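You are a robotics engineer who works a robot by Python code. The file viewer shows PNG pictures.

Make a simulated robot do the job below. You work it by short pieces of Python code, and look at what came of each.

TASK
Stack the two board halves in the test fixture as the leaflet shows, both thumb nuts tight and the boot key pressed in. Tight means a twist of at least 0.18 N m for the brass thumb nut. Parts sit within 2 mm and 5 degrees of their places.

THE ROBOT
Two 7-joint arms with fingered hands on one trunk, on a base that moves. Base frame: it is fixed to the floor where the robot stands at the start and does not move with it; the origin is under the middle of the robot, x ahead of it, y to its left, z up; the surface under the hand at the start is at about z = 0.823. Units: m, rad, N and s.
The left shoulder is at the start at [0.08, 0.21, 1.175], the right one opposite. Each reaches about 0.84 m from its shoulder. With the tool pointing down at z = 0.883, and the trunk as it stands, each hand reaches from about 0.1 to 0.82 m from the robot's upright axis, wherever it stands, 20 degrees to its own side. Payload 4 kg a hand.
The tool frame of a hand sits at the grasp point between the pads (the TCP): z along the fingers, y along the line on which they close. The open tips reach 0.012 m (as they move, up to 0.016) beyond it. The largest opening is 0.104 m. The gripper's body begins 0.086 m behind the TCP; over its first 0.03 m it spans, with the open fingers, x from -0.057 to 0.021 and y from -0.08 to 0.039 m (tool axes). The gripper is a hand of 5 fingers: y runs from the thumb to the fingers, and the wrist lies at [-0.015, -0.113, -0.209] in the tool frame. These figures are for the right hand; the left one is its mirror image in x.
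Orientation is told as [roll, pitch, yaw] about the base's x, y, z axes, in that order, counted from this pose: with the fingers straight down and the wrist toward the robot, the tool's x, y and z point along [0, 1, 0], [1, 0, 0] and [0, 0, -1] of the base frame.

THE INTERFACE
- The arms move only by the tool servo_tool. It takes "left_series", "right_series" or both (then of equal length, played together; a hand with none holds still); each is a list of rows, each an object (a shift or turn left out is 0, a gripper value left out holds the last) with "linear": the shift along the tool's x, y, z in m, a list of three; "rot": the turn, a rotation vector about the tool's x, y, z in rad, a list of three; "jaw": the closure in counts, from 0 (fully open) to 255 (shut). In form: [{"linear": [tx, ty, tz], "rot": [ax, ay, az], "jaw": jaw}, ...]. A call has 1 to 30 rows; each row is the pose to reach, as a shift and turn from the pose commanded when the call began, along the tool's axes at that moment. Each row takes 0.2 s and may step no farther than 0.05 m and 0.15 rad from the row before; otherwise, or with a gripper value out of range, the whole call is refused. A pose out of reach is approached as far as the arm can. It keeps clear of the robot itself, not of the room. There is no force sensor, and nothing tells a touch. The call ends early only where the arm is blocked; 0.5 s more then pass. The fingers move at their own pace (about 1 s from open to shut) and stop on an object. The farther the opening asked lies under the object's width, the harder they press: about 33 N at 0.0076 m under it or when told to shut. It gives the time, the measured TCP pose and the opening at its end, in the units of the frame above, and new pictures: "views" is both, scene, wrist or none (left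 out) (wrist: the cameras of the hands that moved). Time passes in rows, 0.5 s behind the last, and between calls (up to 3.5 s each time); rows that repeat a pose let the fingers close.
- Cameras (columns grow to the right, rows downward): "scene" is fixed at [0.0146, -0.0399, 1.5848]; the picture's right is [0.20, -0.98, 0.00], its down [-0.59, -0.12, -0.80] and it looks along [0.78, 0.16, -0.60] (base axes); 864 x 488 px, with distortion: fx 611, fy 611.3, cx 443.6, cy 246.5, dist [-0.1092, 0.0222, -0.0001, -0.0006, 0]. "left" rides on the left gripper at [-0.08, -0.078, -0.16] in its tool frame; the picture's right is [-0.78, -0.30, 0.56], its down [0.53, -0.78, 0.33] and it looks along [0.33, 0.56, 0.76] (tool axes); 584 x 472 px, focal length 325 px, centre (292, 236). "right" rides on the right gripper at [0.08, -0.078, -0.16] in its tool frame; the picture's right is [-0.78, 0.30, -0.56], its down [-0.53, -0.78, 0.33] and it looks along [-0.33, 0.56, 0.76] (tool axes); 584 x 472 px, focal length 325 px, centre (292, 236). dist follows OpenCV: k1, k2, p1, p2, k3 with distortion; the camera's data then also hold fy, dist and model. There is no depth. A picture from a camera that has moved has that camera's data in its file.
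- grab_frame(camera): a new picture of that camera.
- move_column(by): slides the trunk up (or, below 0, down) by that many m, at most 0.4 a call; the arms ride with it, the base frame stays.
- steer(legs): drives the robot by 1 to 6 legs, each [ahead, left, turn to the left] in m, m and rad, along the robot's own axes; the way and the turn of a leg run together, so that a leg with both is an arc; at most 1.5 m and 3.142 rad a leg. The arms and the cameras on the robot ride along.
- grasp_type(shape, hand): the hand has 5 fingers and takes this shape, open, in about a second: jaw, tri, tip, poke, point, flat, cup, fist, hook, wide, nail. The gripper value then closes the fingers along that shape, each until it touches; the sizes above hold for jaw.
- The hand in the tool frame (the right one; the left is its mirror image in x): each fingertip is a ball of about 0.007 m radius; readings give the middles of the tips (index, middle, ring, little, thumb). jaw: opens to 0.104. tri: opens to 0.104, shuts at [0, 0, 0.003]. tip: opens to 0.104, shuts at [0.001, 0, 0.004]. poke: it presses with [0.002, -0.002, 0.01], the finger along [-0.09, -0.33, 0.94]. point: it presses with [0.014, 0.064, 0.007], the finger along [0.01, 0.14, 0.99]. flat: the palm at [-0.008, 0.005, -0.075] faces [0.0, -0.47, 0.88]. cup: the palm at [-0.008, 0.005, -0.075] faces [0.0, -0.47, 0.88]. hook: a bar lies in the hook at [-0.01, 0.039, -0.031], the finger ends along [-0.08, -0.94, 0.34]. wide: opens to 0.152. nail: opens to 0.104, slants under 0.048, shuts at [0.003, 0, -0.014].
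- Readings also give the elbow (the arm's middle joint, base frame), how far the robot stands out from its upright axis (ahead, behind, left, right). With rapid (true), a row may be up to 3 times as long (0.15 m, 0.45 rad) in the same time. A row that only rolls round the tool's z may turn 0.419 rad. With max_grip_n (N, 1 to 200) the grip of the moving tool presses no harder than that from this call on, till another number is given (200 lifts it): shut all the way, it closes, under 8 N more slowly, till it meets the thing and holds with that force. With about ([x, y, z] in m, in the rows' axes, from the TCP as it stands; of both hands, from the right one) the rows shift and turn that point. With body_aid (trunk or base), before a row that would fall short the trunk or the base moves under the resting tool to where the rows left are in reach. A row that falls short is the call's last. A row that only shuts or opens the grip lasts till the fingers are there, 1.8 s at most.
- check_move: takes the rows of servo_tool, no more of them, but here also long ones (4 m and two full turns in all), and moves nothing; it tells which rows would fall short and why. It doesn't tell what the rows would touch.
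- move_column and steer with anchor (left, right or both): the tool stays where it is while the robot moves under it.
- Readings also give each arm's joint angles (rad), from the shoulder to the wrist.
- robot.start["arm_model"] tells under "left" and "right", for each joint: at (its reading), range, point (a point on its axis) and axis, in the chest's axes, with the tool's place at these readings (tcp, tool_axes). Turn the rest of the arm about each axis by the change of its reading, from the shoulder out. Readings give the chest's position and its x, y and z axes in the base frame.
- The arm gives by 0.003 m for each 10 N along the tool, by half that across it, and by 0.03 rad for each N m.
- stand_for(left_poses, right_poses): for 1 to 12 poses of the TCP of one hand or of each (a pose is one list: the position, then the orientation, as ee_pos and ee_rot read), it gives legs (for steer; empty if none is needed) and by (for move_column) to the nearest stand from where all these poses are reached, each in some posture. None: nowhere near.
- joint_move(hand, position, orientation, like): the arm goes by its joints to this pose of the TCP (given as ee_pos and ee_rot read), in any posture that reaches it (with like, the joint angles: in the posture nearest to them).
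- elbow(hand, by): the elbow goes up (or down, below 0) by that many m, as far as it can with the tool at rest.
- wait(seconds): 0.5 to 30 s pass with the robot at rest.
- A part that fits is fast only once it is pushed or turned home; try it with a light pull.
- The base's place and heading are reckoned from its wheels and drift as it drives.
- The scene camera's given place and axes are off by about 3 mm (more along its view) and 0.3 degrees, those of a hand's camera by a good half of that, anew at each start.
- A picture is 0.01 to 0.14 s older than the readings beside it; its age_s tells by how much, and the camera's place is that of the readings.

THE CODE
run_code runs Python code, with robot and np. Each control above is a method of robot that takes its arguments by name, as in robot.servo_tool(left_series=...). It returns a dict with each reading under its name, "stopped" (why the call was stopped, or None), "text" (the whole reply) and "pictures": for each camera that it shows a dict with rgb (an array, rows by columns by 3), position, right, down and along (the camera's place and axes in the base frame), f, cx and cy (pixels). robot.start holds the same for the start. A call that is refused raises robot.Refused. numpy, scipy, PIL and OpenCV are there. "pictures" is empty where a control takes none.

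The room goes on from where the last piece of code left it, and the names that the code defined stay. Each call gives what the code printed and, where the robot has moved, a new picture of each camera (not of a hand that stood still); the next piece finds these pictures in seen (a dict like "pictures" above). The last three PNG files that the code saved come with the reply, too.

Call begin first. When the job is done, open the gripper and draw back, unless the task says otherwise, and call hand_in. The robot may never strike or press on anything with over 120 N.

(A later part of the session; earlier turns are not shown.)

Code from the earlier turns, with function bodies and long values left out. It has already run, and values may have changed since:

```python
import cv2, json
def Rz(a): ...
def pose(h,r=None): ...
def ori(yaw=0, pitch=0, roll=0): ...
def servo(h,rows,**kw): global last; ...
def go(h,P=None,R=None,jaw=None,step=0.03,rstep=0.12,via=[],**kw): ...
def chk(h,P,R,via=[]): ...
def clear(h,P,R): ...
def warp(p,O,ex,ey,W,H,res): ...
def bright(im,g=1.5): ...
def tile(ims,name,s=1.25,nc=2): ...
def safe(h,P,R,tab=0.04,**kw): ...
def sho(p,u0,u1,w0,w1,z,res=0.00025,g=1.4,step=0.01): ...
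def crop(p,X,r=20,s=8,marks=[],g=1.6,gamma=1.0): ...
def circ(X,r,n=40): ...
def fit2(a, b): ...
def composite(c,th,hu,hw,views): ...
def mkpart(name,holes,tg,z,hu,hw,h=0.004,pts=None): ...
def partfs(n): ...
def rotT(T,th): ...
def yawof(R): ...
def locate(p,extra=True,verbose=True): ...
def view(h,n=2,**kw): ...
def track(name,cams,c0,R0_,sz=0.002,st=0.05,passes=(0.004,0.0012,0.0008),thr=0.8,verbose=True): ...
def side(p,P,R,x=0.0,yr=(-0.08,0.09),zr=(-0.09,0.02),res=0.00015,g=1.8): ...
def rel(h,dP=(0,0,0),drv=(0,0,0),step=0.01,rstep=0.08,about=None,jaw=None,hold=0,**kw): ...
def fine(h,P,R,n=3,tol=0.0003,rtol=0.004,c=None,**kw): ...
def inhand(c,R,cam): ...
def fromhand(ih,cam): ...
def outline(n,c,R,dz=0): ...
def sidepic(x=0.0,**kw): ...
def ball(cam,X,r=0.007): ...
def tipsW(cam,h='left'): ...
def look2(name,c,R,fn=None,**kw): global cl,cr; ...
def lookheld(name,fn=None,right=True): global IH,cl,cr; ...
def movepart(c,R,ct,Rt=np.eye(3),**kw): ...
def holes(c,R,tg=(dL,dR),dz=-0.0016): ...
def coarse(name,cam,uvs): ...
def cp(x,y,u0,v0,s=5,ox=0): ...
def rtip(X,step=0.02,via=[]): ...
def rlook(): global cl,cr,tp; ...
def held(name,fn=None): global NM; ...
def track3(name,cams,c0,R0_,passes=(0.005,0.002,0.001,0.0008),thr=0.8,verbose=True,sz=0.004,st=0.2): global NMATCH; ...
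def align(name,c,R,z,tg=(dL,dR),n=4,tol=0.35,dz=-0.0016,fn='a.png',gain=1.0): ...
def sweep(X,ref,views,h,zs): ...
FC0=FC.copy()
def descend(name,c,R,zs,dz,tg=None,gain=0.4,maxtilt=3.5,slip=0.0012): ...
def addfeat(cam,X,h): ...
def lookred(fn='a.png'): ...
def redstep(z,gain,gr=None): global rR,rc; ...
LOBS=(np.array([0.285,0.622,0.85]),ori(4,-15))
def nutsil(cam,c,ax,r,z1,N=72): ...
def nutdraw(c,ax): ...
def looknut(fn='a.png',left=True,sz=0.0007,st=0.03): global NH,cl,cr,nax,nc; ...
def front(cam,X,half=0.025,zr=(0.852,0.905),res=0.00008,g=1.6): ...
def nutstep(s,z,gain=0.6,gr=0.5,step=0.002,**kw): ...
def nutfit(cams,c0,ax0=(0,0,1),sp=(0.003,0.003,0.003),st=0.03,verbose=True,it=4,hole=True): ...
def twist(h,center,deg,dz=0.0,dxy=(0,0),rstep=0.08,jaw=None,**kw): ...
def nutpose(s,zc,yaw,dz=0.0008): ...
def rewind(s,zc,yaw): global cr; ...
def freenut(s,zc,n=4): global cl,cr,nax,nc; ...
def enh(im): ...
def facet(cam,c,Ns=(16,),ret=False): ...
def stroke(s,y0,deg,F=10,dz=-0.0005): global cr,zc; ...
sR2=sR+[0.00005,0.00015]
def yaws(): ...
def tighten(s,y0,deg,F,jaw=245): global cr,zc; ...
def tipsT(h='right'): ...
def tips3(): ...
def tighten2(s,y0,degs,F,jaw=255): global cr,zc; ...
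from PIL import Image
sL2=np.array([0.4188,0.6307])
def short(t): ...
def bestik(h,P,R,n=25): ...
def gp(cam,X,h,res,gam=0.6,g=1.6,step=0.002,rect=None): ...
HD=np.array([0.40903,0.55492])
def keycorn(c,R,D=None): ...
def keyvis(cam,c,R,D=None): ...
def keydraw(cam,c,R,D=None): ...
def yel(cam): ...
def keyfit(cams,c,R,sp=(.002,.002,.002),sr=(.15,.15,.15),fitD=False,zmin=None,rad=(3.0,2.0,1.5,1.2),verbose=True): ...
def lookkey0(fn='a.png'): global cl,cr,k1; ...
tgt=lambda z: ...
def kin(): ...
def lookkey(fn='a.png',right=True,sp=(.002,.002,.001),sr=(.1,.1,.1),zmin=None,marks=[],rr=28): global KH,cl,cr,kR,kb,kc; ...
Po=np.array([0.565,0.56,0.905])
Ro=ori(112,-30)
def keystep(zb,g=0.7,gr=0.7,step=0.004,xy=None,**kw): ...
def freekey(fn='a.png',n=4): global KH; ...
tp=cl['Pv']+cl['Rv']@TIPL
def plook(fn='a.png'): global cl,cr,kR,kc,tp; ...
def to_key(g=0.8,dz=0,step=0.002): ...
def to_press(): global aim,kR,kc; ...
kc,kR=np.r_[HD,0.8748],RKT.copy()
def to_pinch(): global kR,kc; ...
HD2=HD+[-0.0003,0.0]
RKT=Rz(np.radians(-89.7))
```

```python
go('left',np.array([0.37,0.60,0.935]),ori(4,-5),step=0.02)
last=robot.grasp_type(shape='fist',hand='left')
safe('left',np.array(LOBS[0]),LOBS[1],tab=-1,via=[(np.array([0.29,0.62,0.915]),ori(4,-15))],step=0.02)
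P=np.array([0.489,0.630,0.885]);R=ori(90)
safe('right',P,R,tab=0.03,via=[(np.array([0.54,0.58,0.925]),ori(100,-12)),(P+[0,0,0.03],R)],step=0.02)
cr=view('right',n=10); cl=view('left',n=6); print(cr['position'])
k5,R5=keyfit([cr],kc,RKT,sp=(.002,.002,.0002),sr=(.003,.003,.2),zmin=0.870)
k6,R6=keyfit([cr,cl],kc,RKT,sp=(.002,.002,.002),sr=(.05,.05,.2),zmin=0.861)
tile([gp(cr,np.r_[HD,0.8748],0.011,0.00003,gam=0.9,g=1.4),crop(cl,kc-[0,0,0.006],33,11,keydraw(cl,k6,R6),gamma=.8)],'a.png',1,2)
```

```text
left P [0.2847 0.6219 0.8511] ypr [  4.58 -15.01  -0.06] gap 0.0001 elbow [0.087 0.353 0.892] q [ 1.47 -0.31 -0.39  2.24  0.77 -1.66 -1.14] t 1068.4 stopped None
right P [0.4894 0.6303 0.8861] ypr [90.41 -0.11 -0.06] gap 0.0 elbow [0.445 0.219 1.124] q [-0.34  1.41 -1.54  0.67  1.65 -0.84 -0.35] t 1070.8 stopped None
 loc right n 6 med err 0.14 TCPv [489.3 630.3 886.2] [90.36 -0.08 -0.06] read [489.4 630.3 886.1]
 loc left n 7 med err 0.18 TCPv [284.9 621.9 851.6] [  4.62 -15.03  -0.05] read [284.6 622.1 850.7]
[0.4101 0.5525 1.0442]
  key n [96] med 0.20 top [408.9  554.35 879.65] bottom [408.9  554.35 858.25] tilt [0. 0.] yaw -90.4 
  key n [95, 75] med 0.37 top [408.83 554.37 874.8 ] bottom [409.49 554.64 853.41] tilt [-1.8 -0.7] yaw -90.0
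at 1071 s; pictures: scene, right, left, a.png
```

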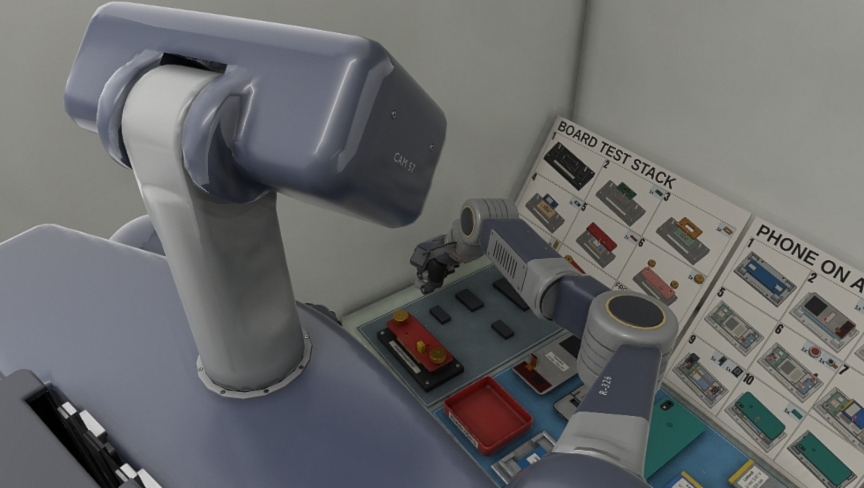

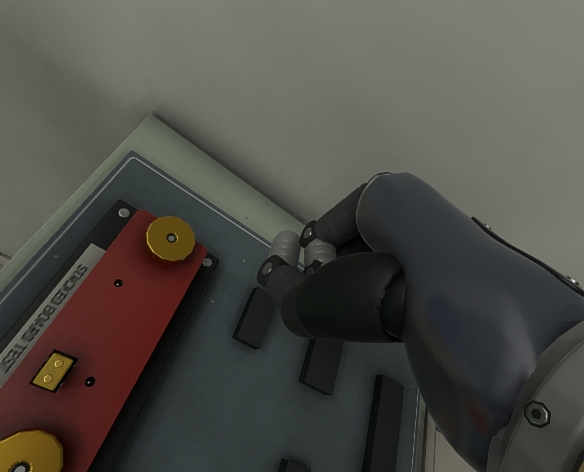

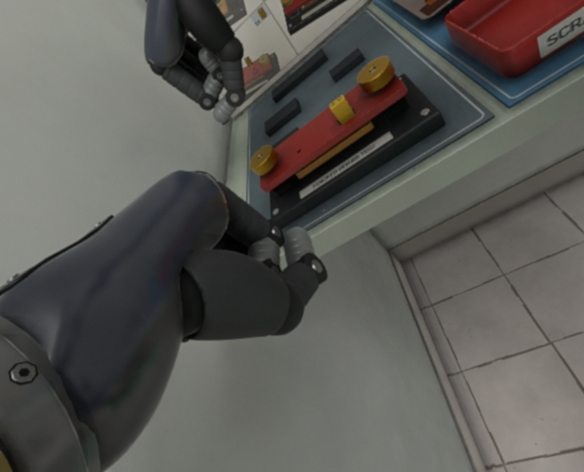

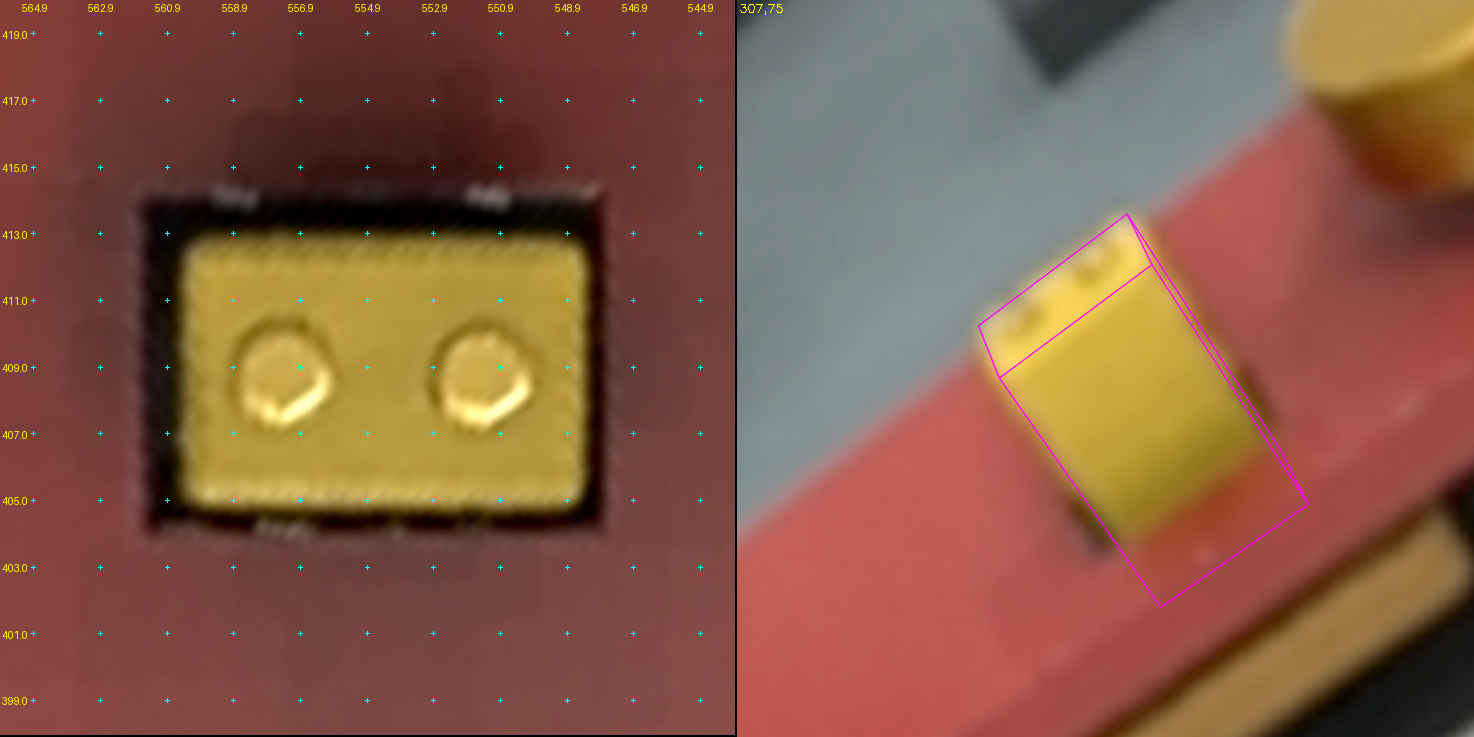

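```python
P=np.array([0.635,0.505,0.905]);R=ori(12,-15)
via=[(np.array([0.53,0.57,0.93]),ori(70,-5)),(np.array([0.60,0.52,0.93]),ori(25,-12))]
print(clear('right',P,R),short(chk('right',P,R,via=via)))
safe('right',P,R,tab=0.03,via=via,step=0.025)
cF=cr=view('right',n=12)
Image.fromarray(cv2.resize(bright(cr['rgb'][0:260,60:400],1.4),None,fx=4,fy=4,interpolation=cv2.INTER_CUBIC)).save('b.png')
```

```text
{'leaf': 0.022, 'wall': 0.152, 'table': 0.052} OK
right P [0.6337 0.5039 0.9058] ypr [ 11.75 -15.24   0.  ] gap 0.0 elbow [0.481 0.161 1.162] q [-0.12  1.51 -1.86  1.1   0.68 -1.2   1.65] t 1073.8 stopped None
 loc right n 3 med err 0.13 TCPv [633.4 503.6 905.3] [ 11.7  -15.27  -0.05] read [633.7 503.9 905.8]
at 1074 s; pictures: scene, right, b.png
```

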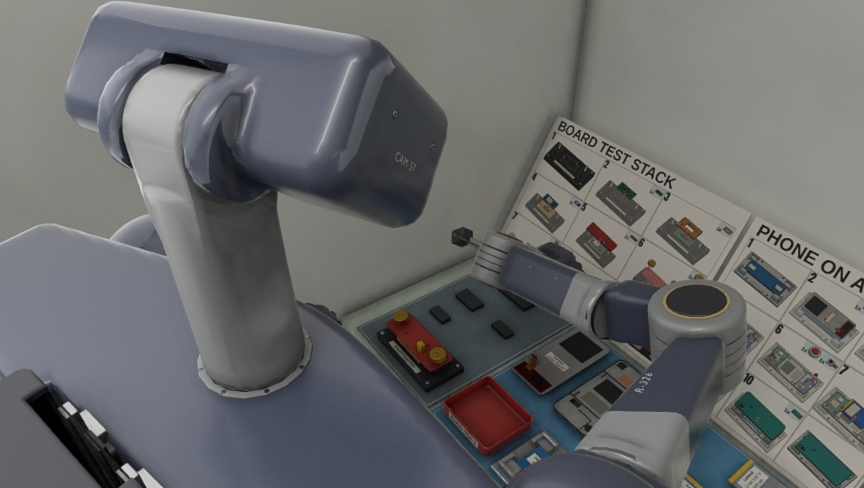

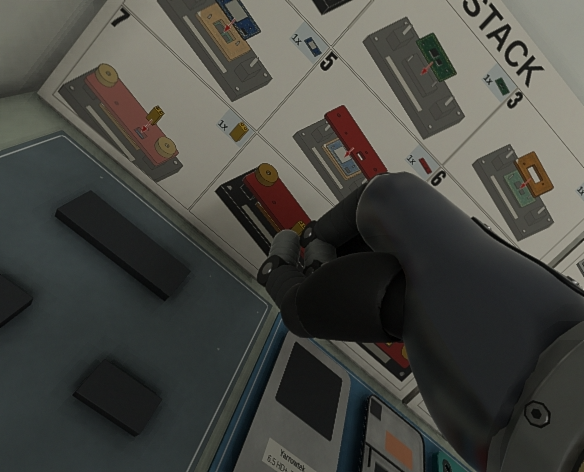

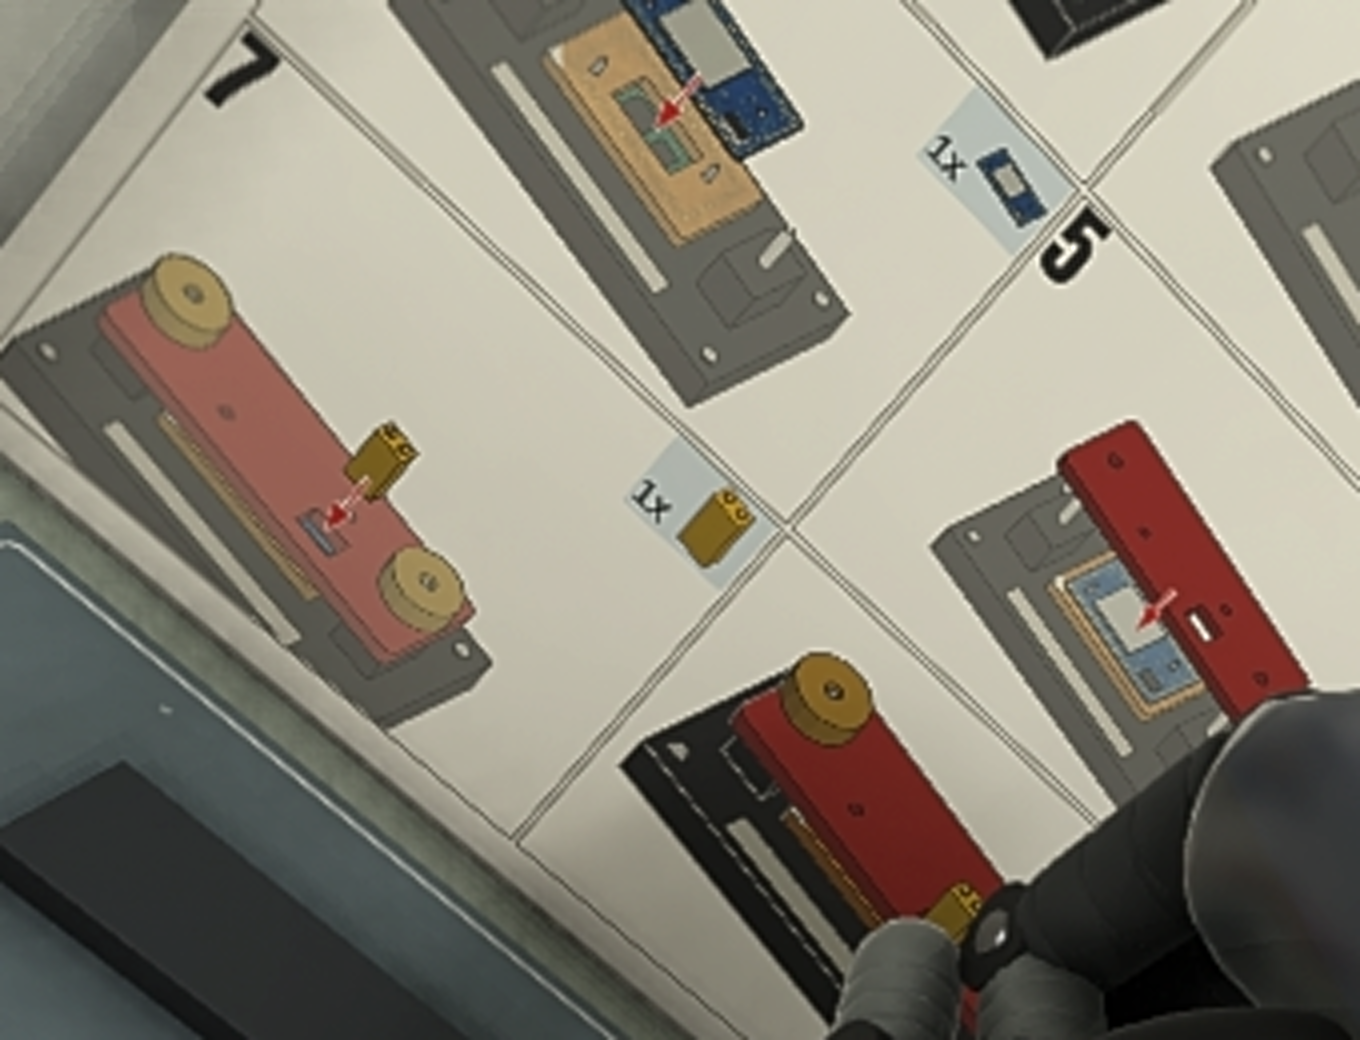

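```python
P=np.array([0.64,0.45,0.91]);R=ori(12,-15)
safe('right',P,R,tab=0.03,step=0.02)
cF=cr=view('right',n=12)
up=np.array([np.sin(np.radians(22)),0,np.cos(np.radians(22))]);O=np.array([0.708,0.62,0.825])+up*0.12
im=warp(cF,O,np.array([0,-1.,0]),-up,1600,1200,0.0001)
LIM=bright(im,1.6);Image.fromarray(LIM).save('b.png')
```

```text
right P [0.6424 0.4505 0.9088] ypr [ 11.86 -15.24   0.11] gap 0.0 elbow [0.493 0.113 1.177] q [ 0.05  1.56 -1.9   1.3   0.67 -1.19  1.69] t 1074.9 stopped None
 loc right n 2 med err 0.17 TCPv [641.8 449.7 908.7] [ 11.87 -15.19   0.11] read [642.4 450.5 908.8]
at 1075 s; pictures: scene, right, b.png
```

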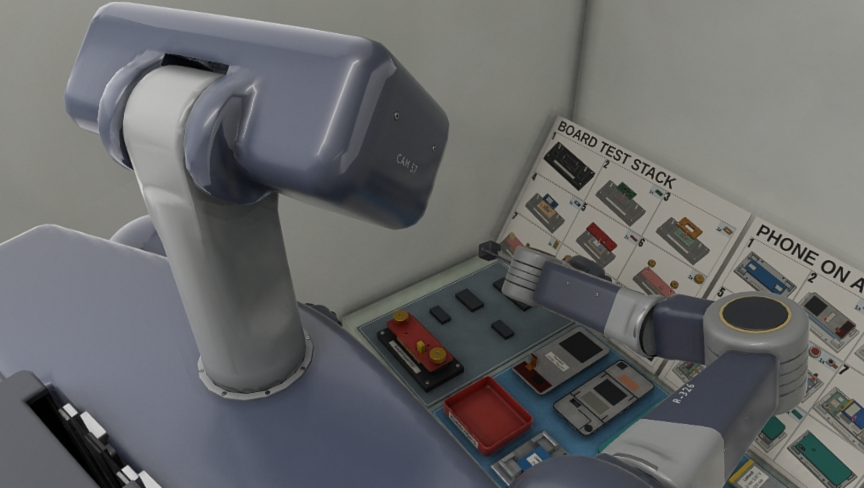

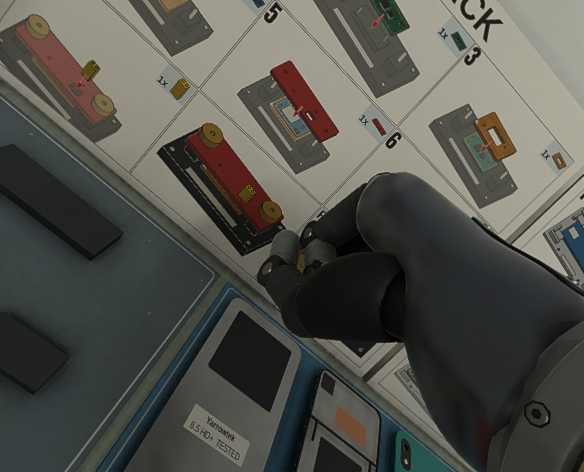

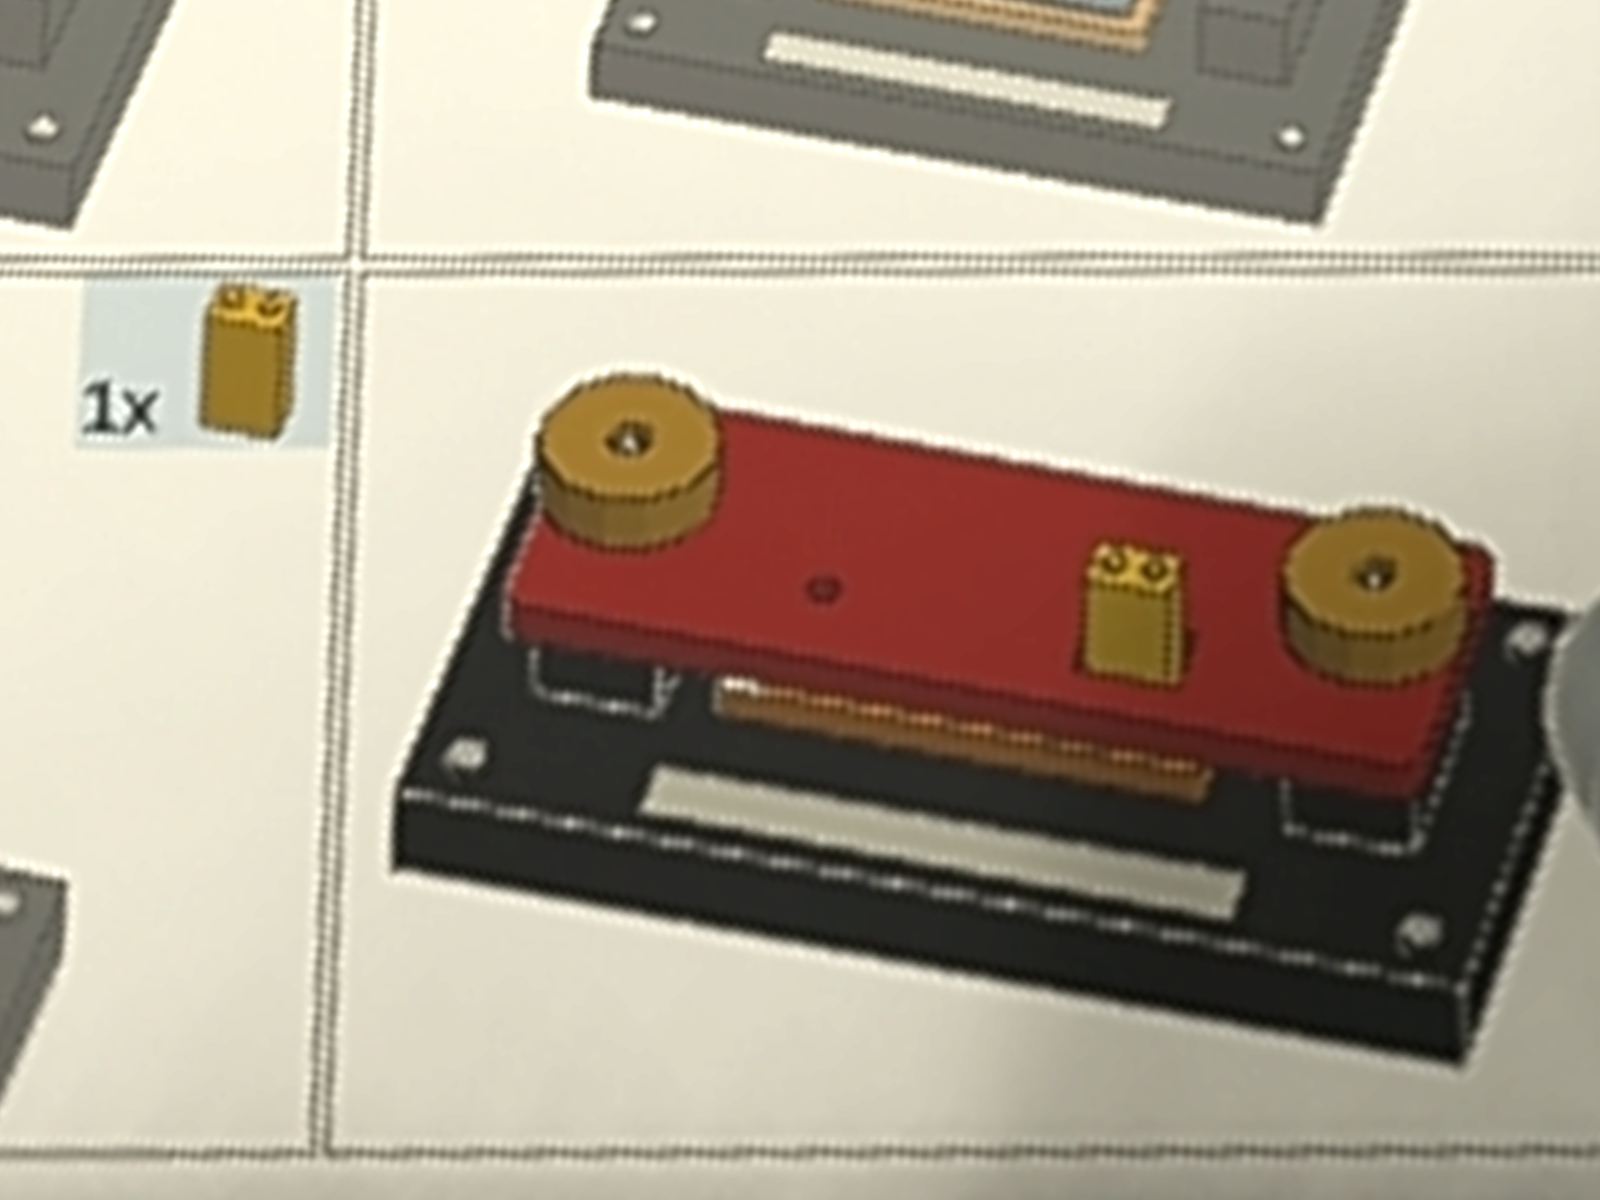

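```python
via=[(np.array([0.60,0.49,0.935]),ori(40,-15)),(np.array([0.57,0.53,0.93]),ori(90,-25))]
print(short(chk('right',Po,Ro,via=via)))
safe('right',Po,Ro,tab=0.01,via=via,step=0.025)
safe('left',np.array([0.33,0.60,0.94]),ori(2,-3),tab=0.0,via=[(np.array([0.288,0.62,0.915]),ori(4,-15))],step=0.02)
last=robot.grasp_type(shape='point',hand='left')
KFREE=(np.array([0.4088,0.55445,0.8748]),Rz(np.radians(-90.2)))
to_press()
```

```text
OK
right P [0.5612 0.5571 0.9052] ypr [111.84 -29.91   0.4 ] gap 0.0 elbow [0.475 0.173 1.166] q [-0.13  1.49 -2.37  0.5   0.47  1.05  1.3 ] t 1078.9 stopped None
left P [0.3326 0.6004 0.9355] ypr [ 1.55 -2.81 -0.11] gap 0.0001 elbow [0.069 0.537 0.886] q [ 1.16  0.3  -0.67  2.32  0.67 -1.89 -0.3 ] t 1080.8 stopped None
  key n [57, 81] med 0.18 top [408.76 554.55 874.69] bottom [408.64 554.53 853.29] tilt [0.3 0. ] yaw -87.2 
   tip-key [-2.36 -1.45 23.99] tip z 898.68 [-13.   63.8   0.1] None
  key n [55, 71] med 0.18 top [408.91 554.52 874.67] bottom [408.25 554.79 853.28] tilt [ 1.8 -0.7] yaw -86.7 
   tip-key [-0.05  0.29 12.54] tip z 887.20 [-13.   63.8   0.1] None
  key n [41, 70] med 0.33 top [408.79 554.46 874.36] bottom [408.7  554.39 852.96] tilt [0.2 0.2] yaw -90.4 
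   tip-key [ 0.84 -1.12  9.73] tip z 884.09 [-13.   63.8   0.1] None
at 1086 s; pictures: scene, right, left, a.png
```

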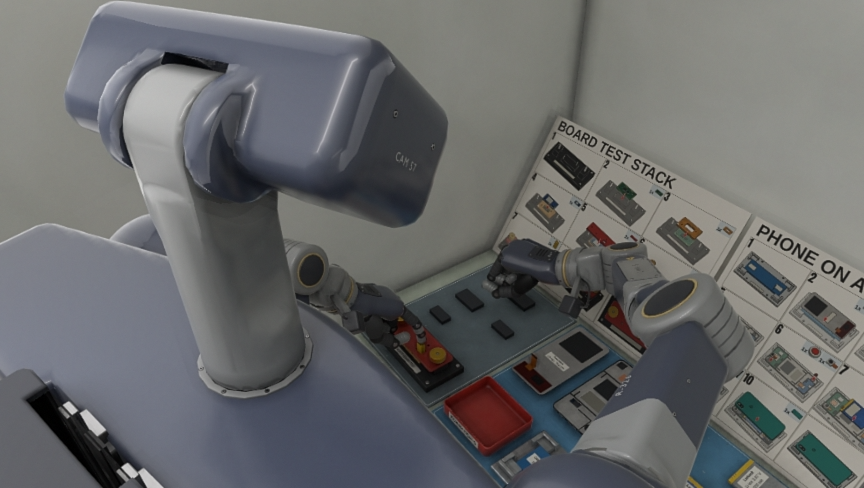

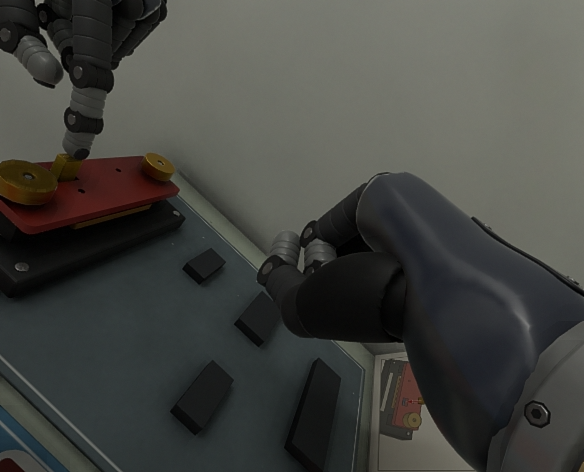

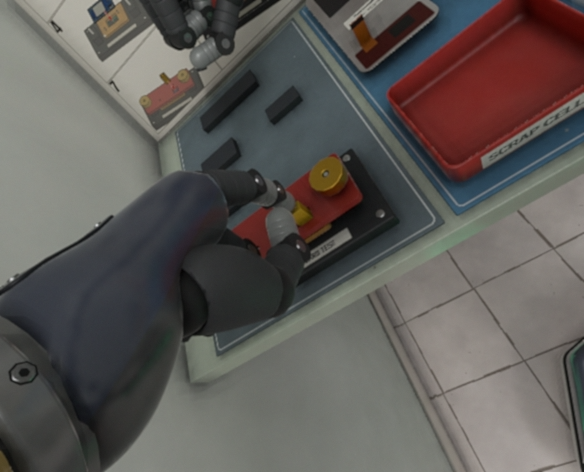

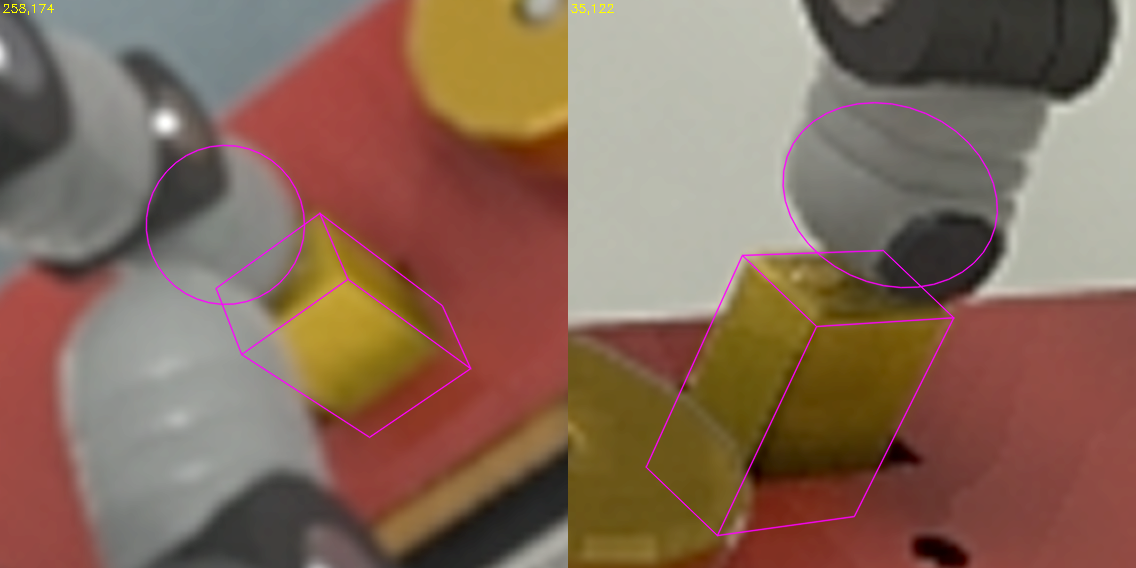

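```python
rel('left',np.array([-0.0007,0.001,-0.0012]),np.zeros(3),step=0.002); plook(None)
zt=tp[2];cmd=0;IM=[]
if np.linalg.norm((tp-kc)[:2])<0.0013:
  for d in (zt-0.8790,0.003,0.003,0.002):
    rel('left',np.array([0,0,-d]),np.zeros(3),step=0.0015,hold=1);cmd+=d
    IM+=plook(None)[1:];print('>>>   press ~%.1f N'%((cmd-(zt-tp[2]))/0.0003))
    if last['stopped'] or np.linalg.norm(kR[:2,2])>0.1 or np.linalg.norm((tp-kc)[:2])>0.003: break
  tile(IM,'a.png',1,2)
```

```text
key n [45, 67] med 0.23 top [408.83 554.38 874.72] bottom [408.4  554.81 853.33] tilt [ 1.1 -1.1] yaw -89.0 
   tip-key [0.09 0.5  8.54] tip z 883.27 [-13.   63.8   0.1] None
  key n [37, 40] med 0.17 top [408.55 554.83 874.56] bottom [408.34 554.53 853.17] tilt [0.6 0.8] yaw -86.5 
   tip-key [0.48 0.45 4.99] tip z 879.55 [-13.   63.8   0.1] None
>>>   press ~1.8 N
  key n [32, 38] med 0.16 top [408.66 554.79 874.63] bottom [408.46 554.42 853.24] tilt [0.5 1. ] yaw -87.7 
   tip-key [0.61 0.14 4.72] tip z 879.35 [-13.   63.8   0.1] None
>>>   press ~11.2 N
  key n [31, 43] med 0.17 top [408.73 554.75 874.57] bottom [408.49 554.46 853.18] tilt [0.6 0.8] yaw -87.5 
   tip-key [0.22 0.33 4.13] tip z 878.70 [-14.6  64.5  -0.8] None
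>>>   press ~19.0 N
  key n [29, 41] med 0.15 top [408.91 554.43 874.29] bottom [408.49 554.51 852.89] tilt [ 1.1 -0.2] yaw -88.4 
   tip-key [ 0.01 -0.27  4.18] tip z 878.47 [-13.1  62.6  -1.4] None
>>>   press ~24.9 N
at 1090 s; pictures: scene, left, a.png
```

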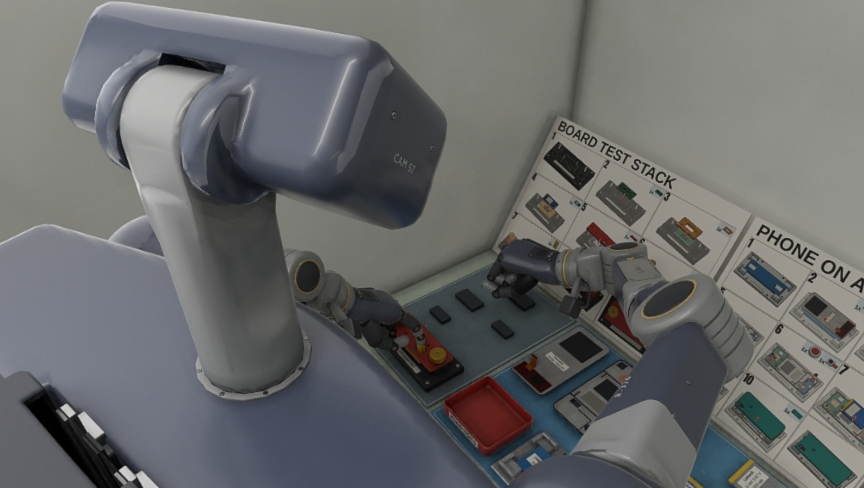

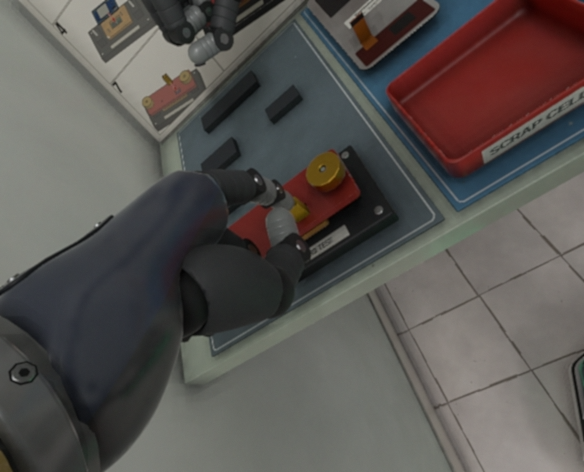

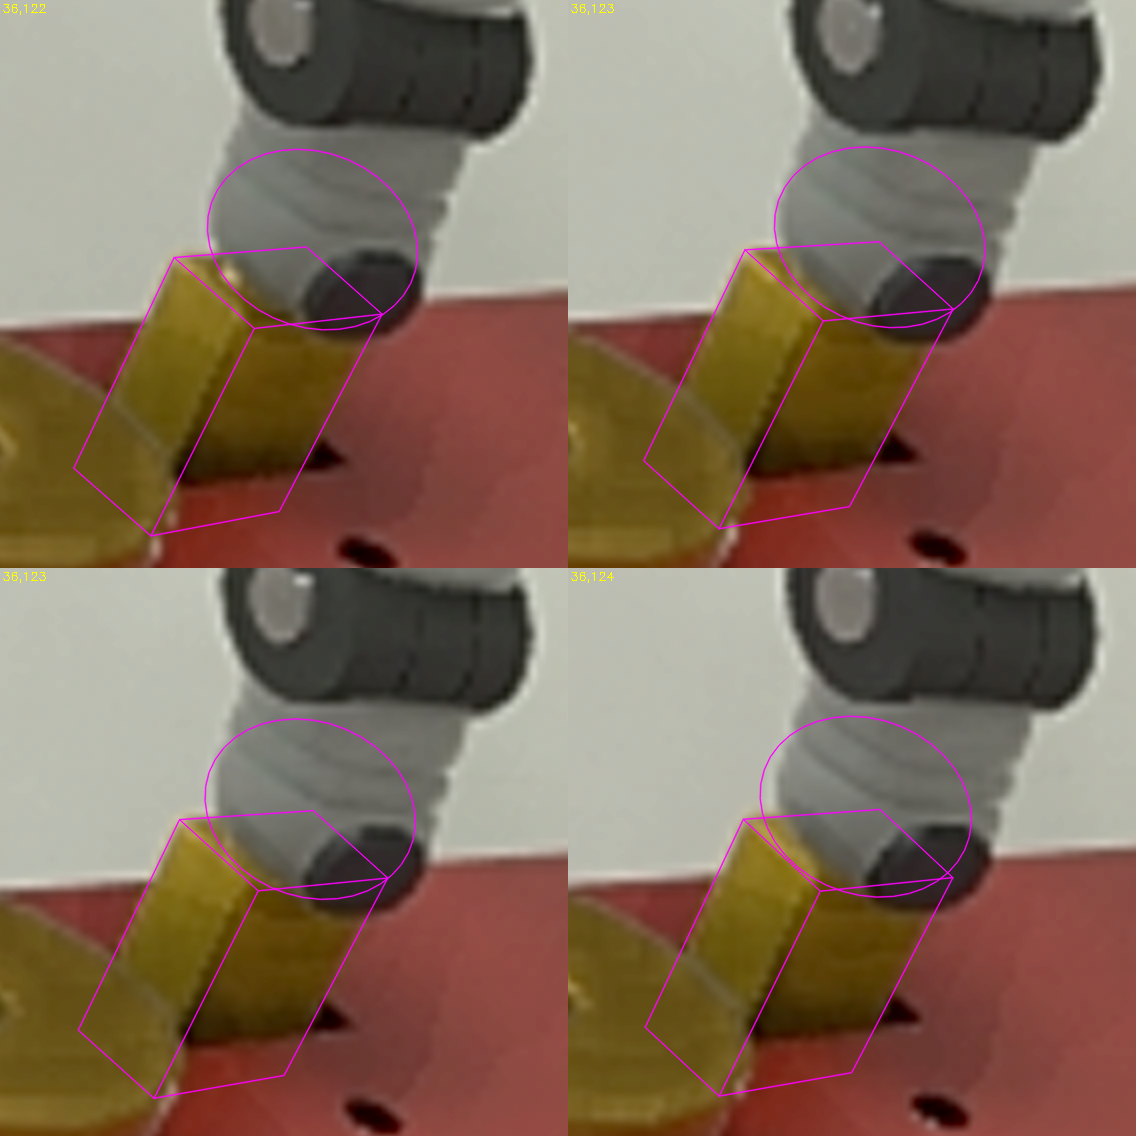

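```python
rel('left',np.array([0,0,0.0135]),np.zeros(3),step=0.003)
rel('left',np.array([0,0,0.02]),np.zeros(3),step=0.01)
kc,kR=np.r_[HD,0.8748],RKT.copy()
plook('a.png'); plook('a.png'); KPRESS=(kc.copy(),kR.copy())
```

```text
key n [56, 83] med 0.20 top [408.48 554.57 874.85] bottom [408.22 554.69 853.46] tilt [ 0.7 -0.3] yaw -87.4 
   tip-key [ 1.68  1.36 28.41] tip z 903.26 [-13.6  62.1  -0.2] None
  key n [56, 77] med 0.17 top [408.45 554.6  874.82] bottom [408.3  554.72 853.42] tilt [ 0.4 -0.3] yaw -86.4 
   tip-key [ 1.71  1.32 28.41] tip z 903.24 [-13.6  62.1  -0.2] None
at 1092 s; pictures: scene, left, a.png
```

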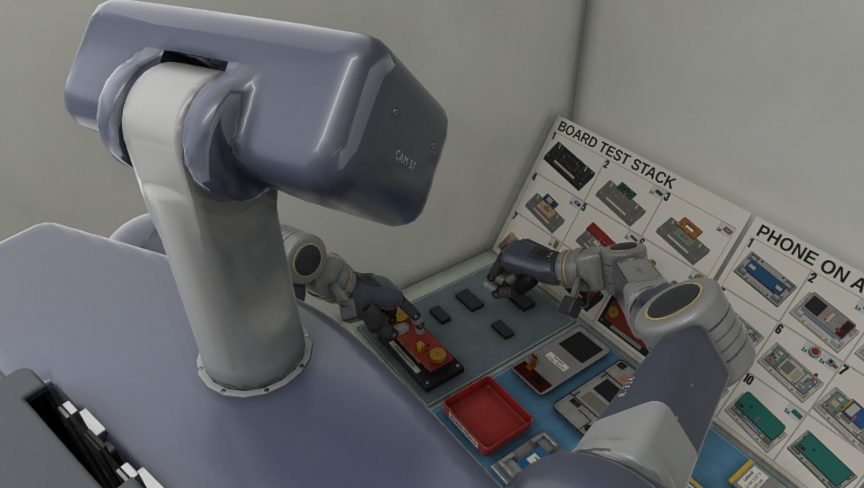

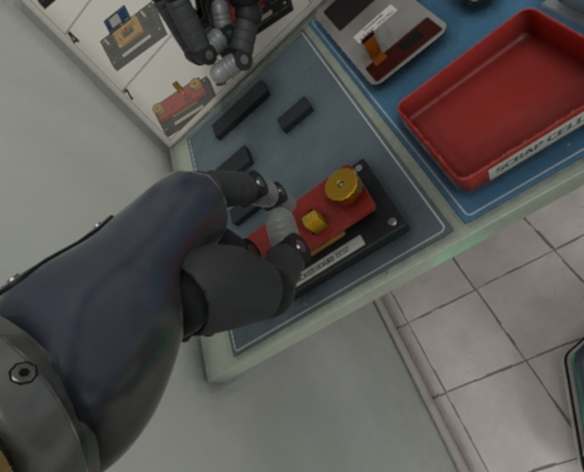

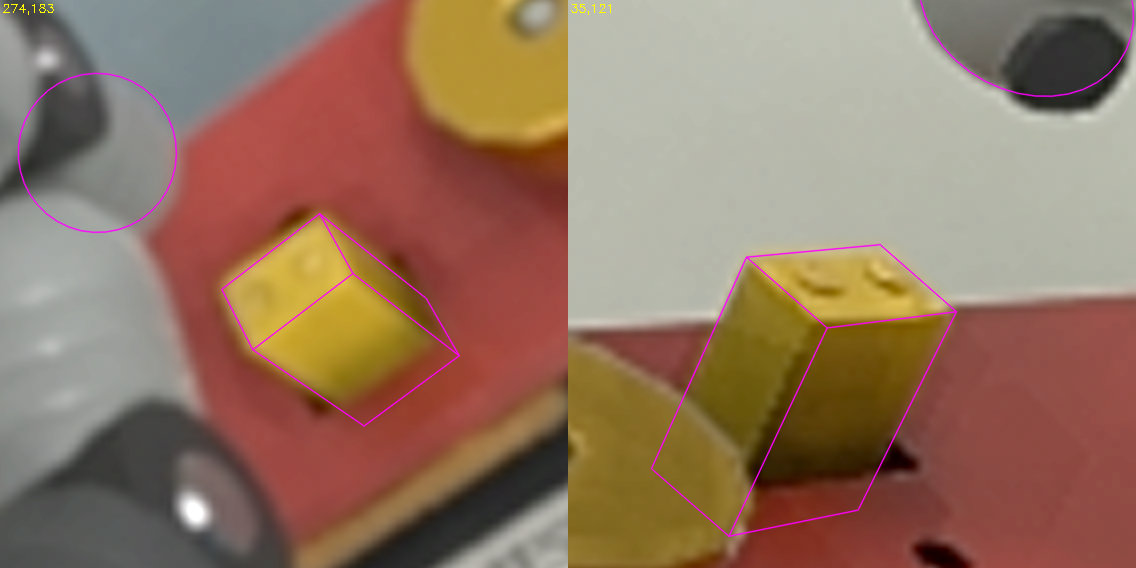

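```python
P,R=pose('left')
go('left',np.array([0.30,0.60,0.945]),ori(4,-5),via=[(P+[0,0,0.025],R)],step=0.02)
last=robot.grasp_type(shape='fist',hand='left')
safe('left',np.array(LOBS[0]),LOBS[1],tab=-1,via=[(np.array([0.288,0.62,0.915]),ori(4,-15))],step=0.02)
P=np.array([0.489,0.630,0.89]);R=ori(90);via=[(np.array([0.54,0.58,0.93]),ori(100,-12)),(P+[0,0,0.03],R)]
print(chk('right',P,R,via=via)[:300])
```

```text
left P [0.2815 0.62   0.8481] ypr [  3.9  -15.24  -0.06] gap 0.0 elbow [0.094 0.351 0.896] q [ 1.53 -0.33 -0.41  2.23  0.77 -1.67 -1.2 ] t 1096.9 stopped None
every row is in reach
right fingertips at the last pose, as now bent (base frame): [[0.776, 0.137, 0.946], [0.787, 0.125, 0.946], [0.796, 0.112, 0.95], [0.805, 0.104, 0.954], [0.782, 0.163, 0.907]]
at 1097 s; pictures: scene, left
```

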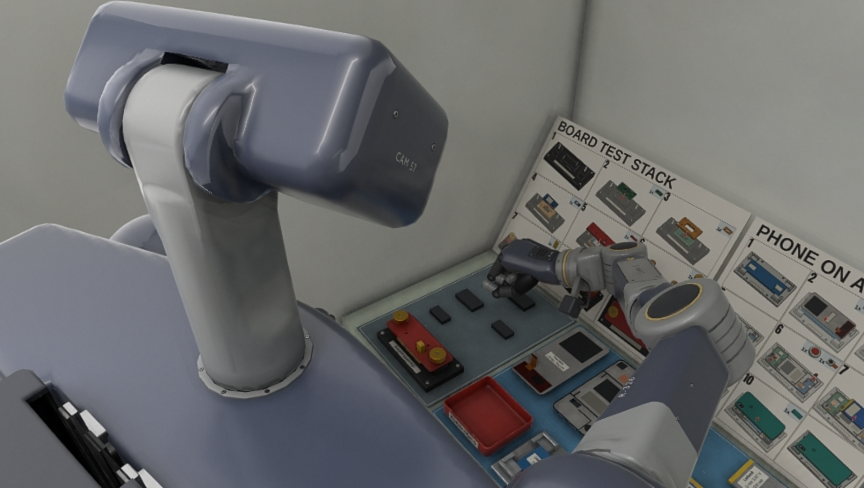

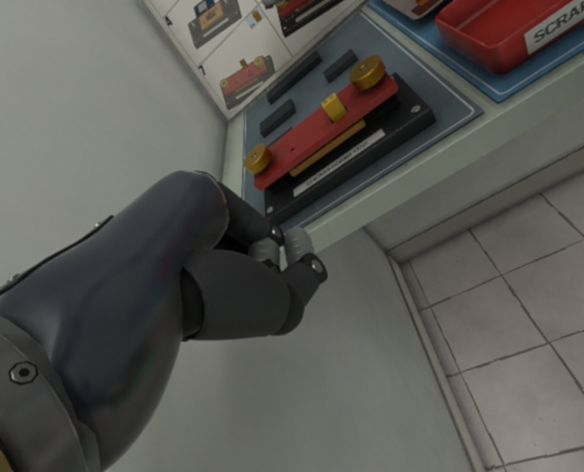

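```python
safe('right',P,R,tab=0.03,via=via,step=0.02)
cr=view('right',n=10); cl=view('left',n=8)
k6,R6=keyfit([cr,cl],KPRESS[0],RKT,sp=(.002,.002,.002),sr=(.05,.05,.2),zmin=0.861)
IM=[gp(cr,np.r_[HD,0.8748],0.011,0.00003,gam=0.9,g=1.4),crop(cl,np.r_[FC0[:2],0.86],90,4,gamma=.8)]
n1,a1=nutfit([cr,cl],np.r_[sL2,0.8729],(0,0,1),sp=(.001,.001,.002),st=0.02); print('left facet',facet(cr,n1))
tile(IM,'a.png',1,2)
safe('right',np.array([0.50,0.545,0.90]),ori(95),tab=0.03,step=0.02)
cr=view('right',n=10); cl=view('left',n=8)
n2,a2=nutfit([cr,cl],np.r_[sR2,0.8731],(0,0,1),sp=(.001,.001,.002),st=0.02); print('right facet',facet(cr,n2))
Image.fromarray(sho(cr,0.37,0.47,0.49,0.66,0.8603,res=0.00015)).save('b.png') if isinstance(sho(cr,0.37,0.47,0.49,0.66,0.8603,res=0.00015),np.ndarray) else sho(cr,0.37,0.47,0.49,0.66,0.8603,res=0.00015).save('b.png')
```

```text
right P [0.4871 0.6315 0.8865] ypr [90.01  0.29  0.17] gap 0.0 elbow [0.427 0.252 1.222] q [-0.45  1.66 -2.37  0.67 -0.49  0.61  2.57] t 1099.3 stopped None
 loc right n 6 med err 0.12 TCPv [487.9 631.5 886.5] [89.99  0.23  0.13] read [487.1 631.5 886.5]
 loc left n 7 med err 0.17 TCPv [282.4 620.4 847.7] [  3.83 -15.24  -0.04] read [282.5 620.8 848.4]
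  key n [67, 76] med 0.14 top [408.4  554.55 874.88] bottom [410.04 554.64 853.54] tilt [-4.4 -0.2] yaw -90.0 
  nut n [96, 33, 50] med 0.18 c [418.8  630.74 872.84] tilt [-0.1  0.5]
left facet (21.4, 0.114)
right P [0.4994 0.5419 0.8996] ypr [94.77 -0.4  -0.52] gap 0.0 elbow [0.467 0.17  1.259] q [-0.15  1.8  -2.28  1.08 -0.54  0.52  2.46] t 1100.7 stopped None
 loc right n 9 med err 0.15 TCPv [500.6 542.2 899.9] [94.71 -0.37 -0.48] read [499.4 541.9 899.6]
 loc left n 7 med err 0.24 TCPv [282.6 620.  847.9] [  3.73 -15.26   0.02] read [282.8 620.3 848.7]
  nut n [96, 35, 50] med 0.14 c [418.86 522.93 873.1 ] tilt [-0.1  0.2]
right facet (22.9, 0.111)
at 1101 s; pictures: scene, right, a.png, b.png
```

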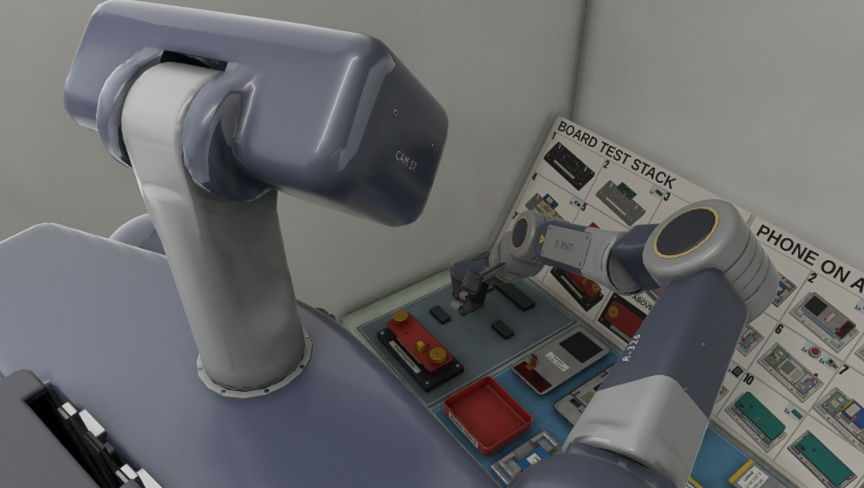

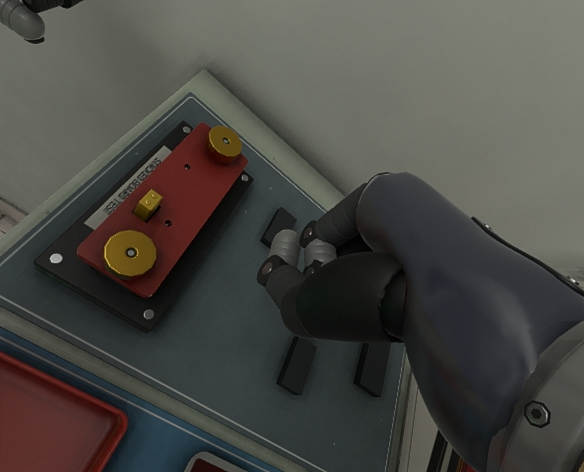

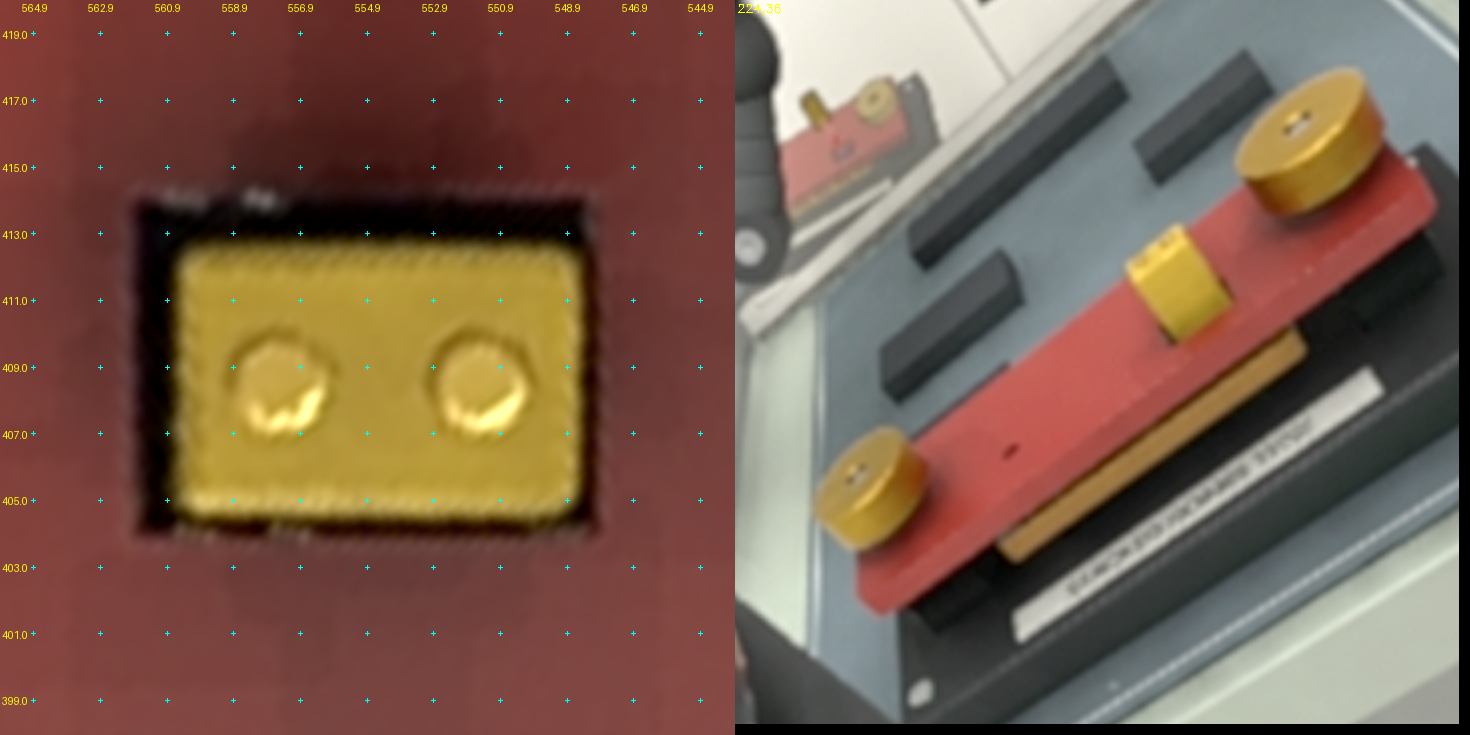

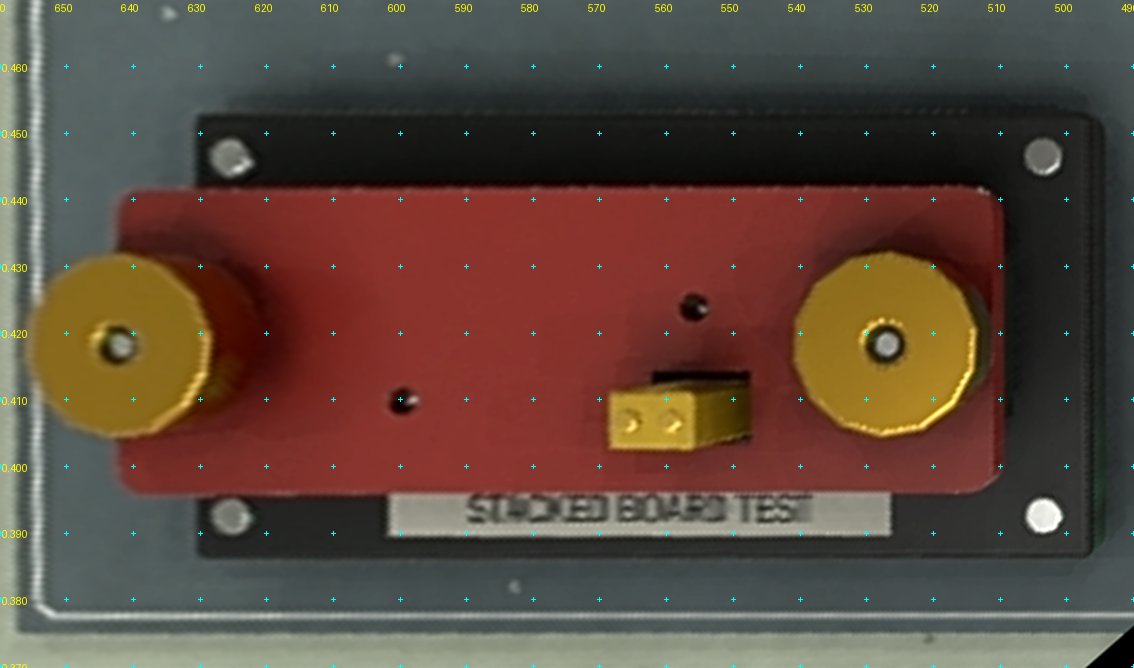

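```python
k7,R7=keyfit([cr,cl],KPRESS[0],RKT,sp=(.002,.002,.002),sr=(.05,.05,.2),zmin=0.861)
Pr=np.array([0.44,0.22,1.04]);Rr_=ori(50);viar=[(np.array([0.50,0.50,1.0]),ori(85)),(np.array([0.47,0.35,1.04]),ori(65))]
print(chk('right',Pr,Rr_,via=viar)[:200])
Pl=np.array([0.36,0.55,1.04]);Rl_=ori(0,-15);vial=[(np.array([0.288,0.615,0.93]),ori(4,-15))]
print(chk('left',Pl,Rl_,via=vial)[:200])
```

```text
key n [76, 76] med 0.19 top [408.29 554.47 874.96] bottom [408.64 554.42 853.57] tilt [-0.9  0.1] yaw -89.8 
right hand would fall short: row 7, 8, 9, 10 (row 7: joint 6, 7 at its end (1 is at the shoulder); short by 0.036 m and 0.07 rad; another posture of the arm reaches the last pose; with body_aid the ro
every row is in reach
left fingertips at the last pose, as now bent (base frame): [[0.62, 0.174, 1.095], [0.628, 0.185, 1.094], [0.636, 0.2, 1.099], [0.643, 0.21, 1.103], [0.633, 0.141, 1.065]]
at 1101 s; pictures: scene
```

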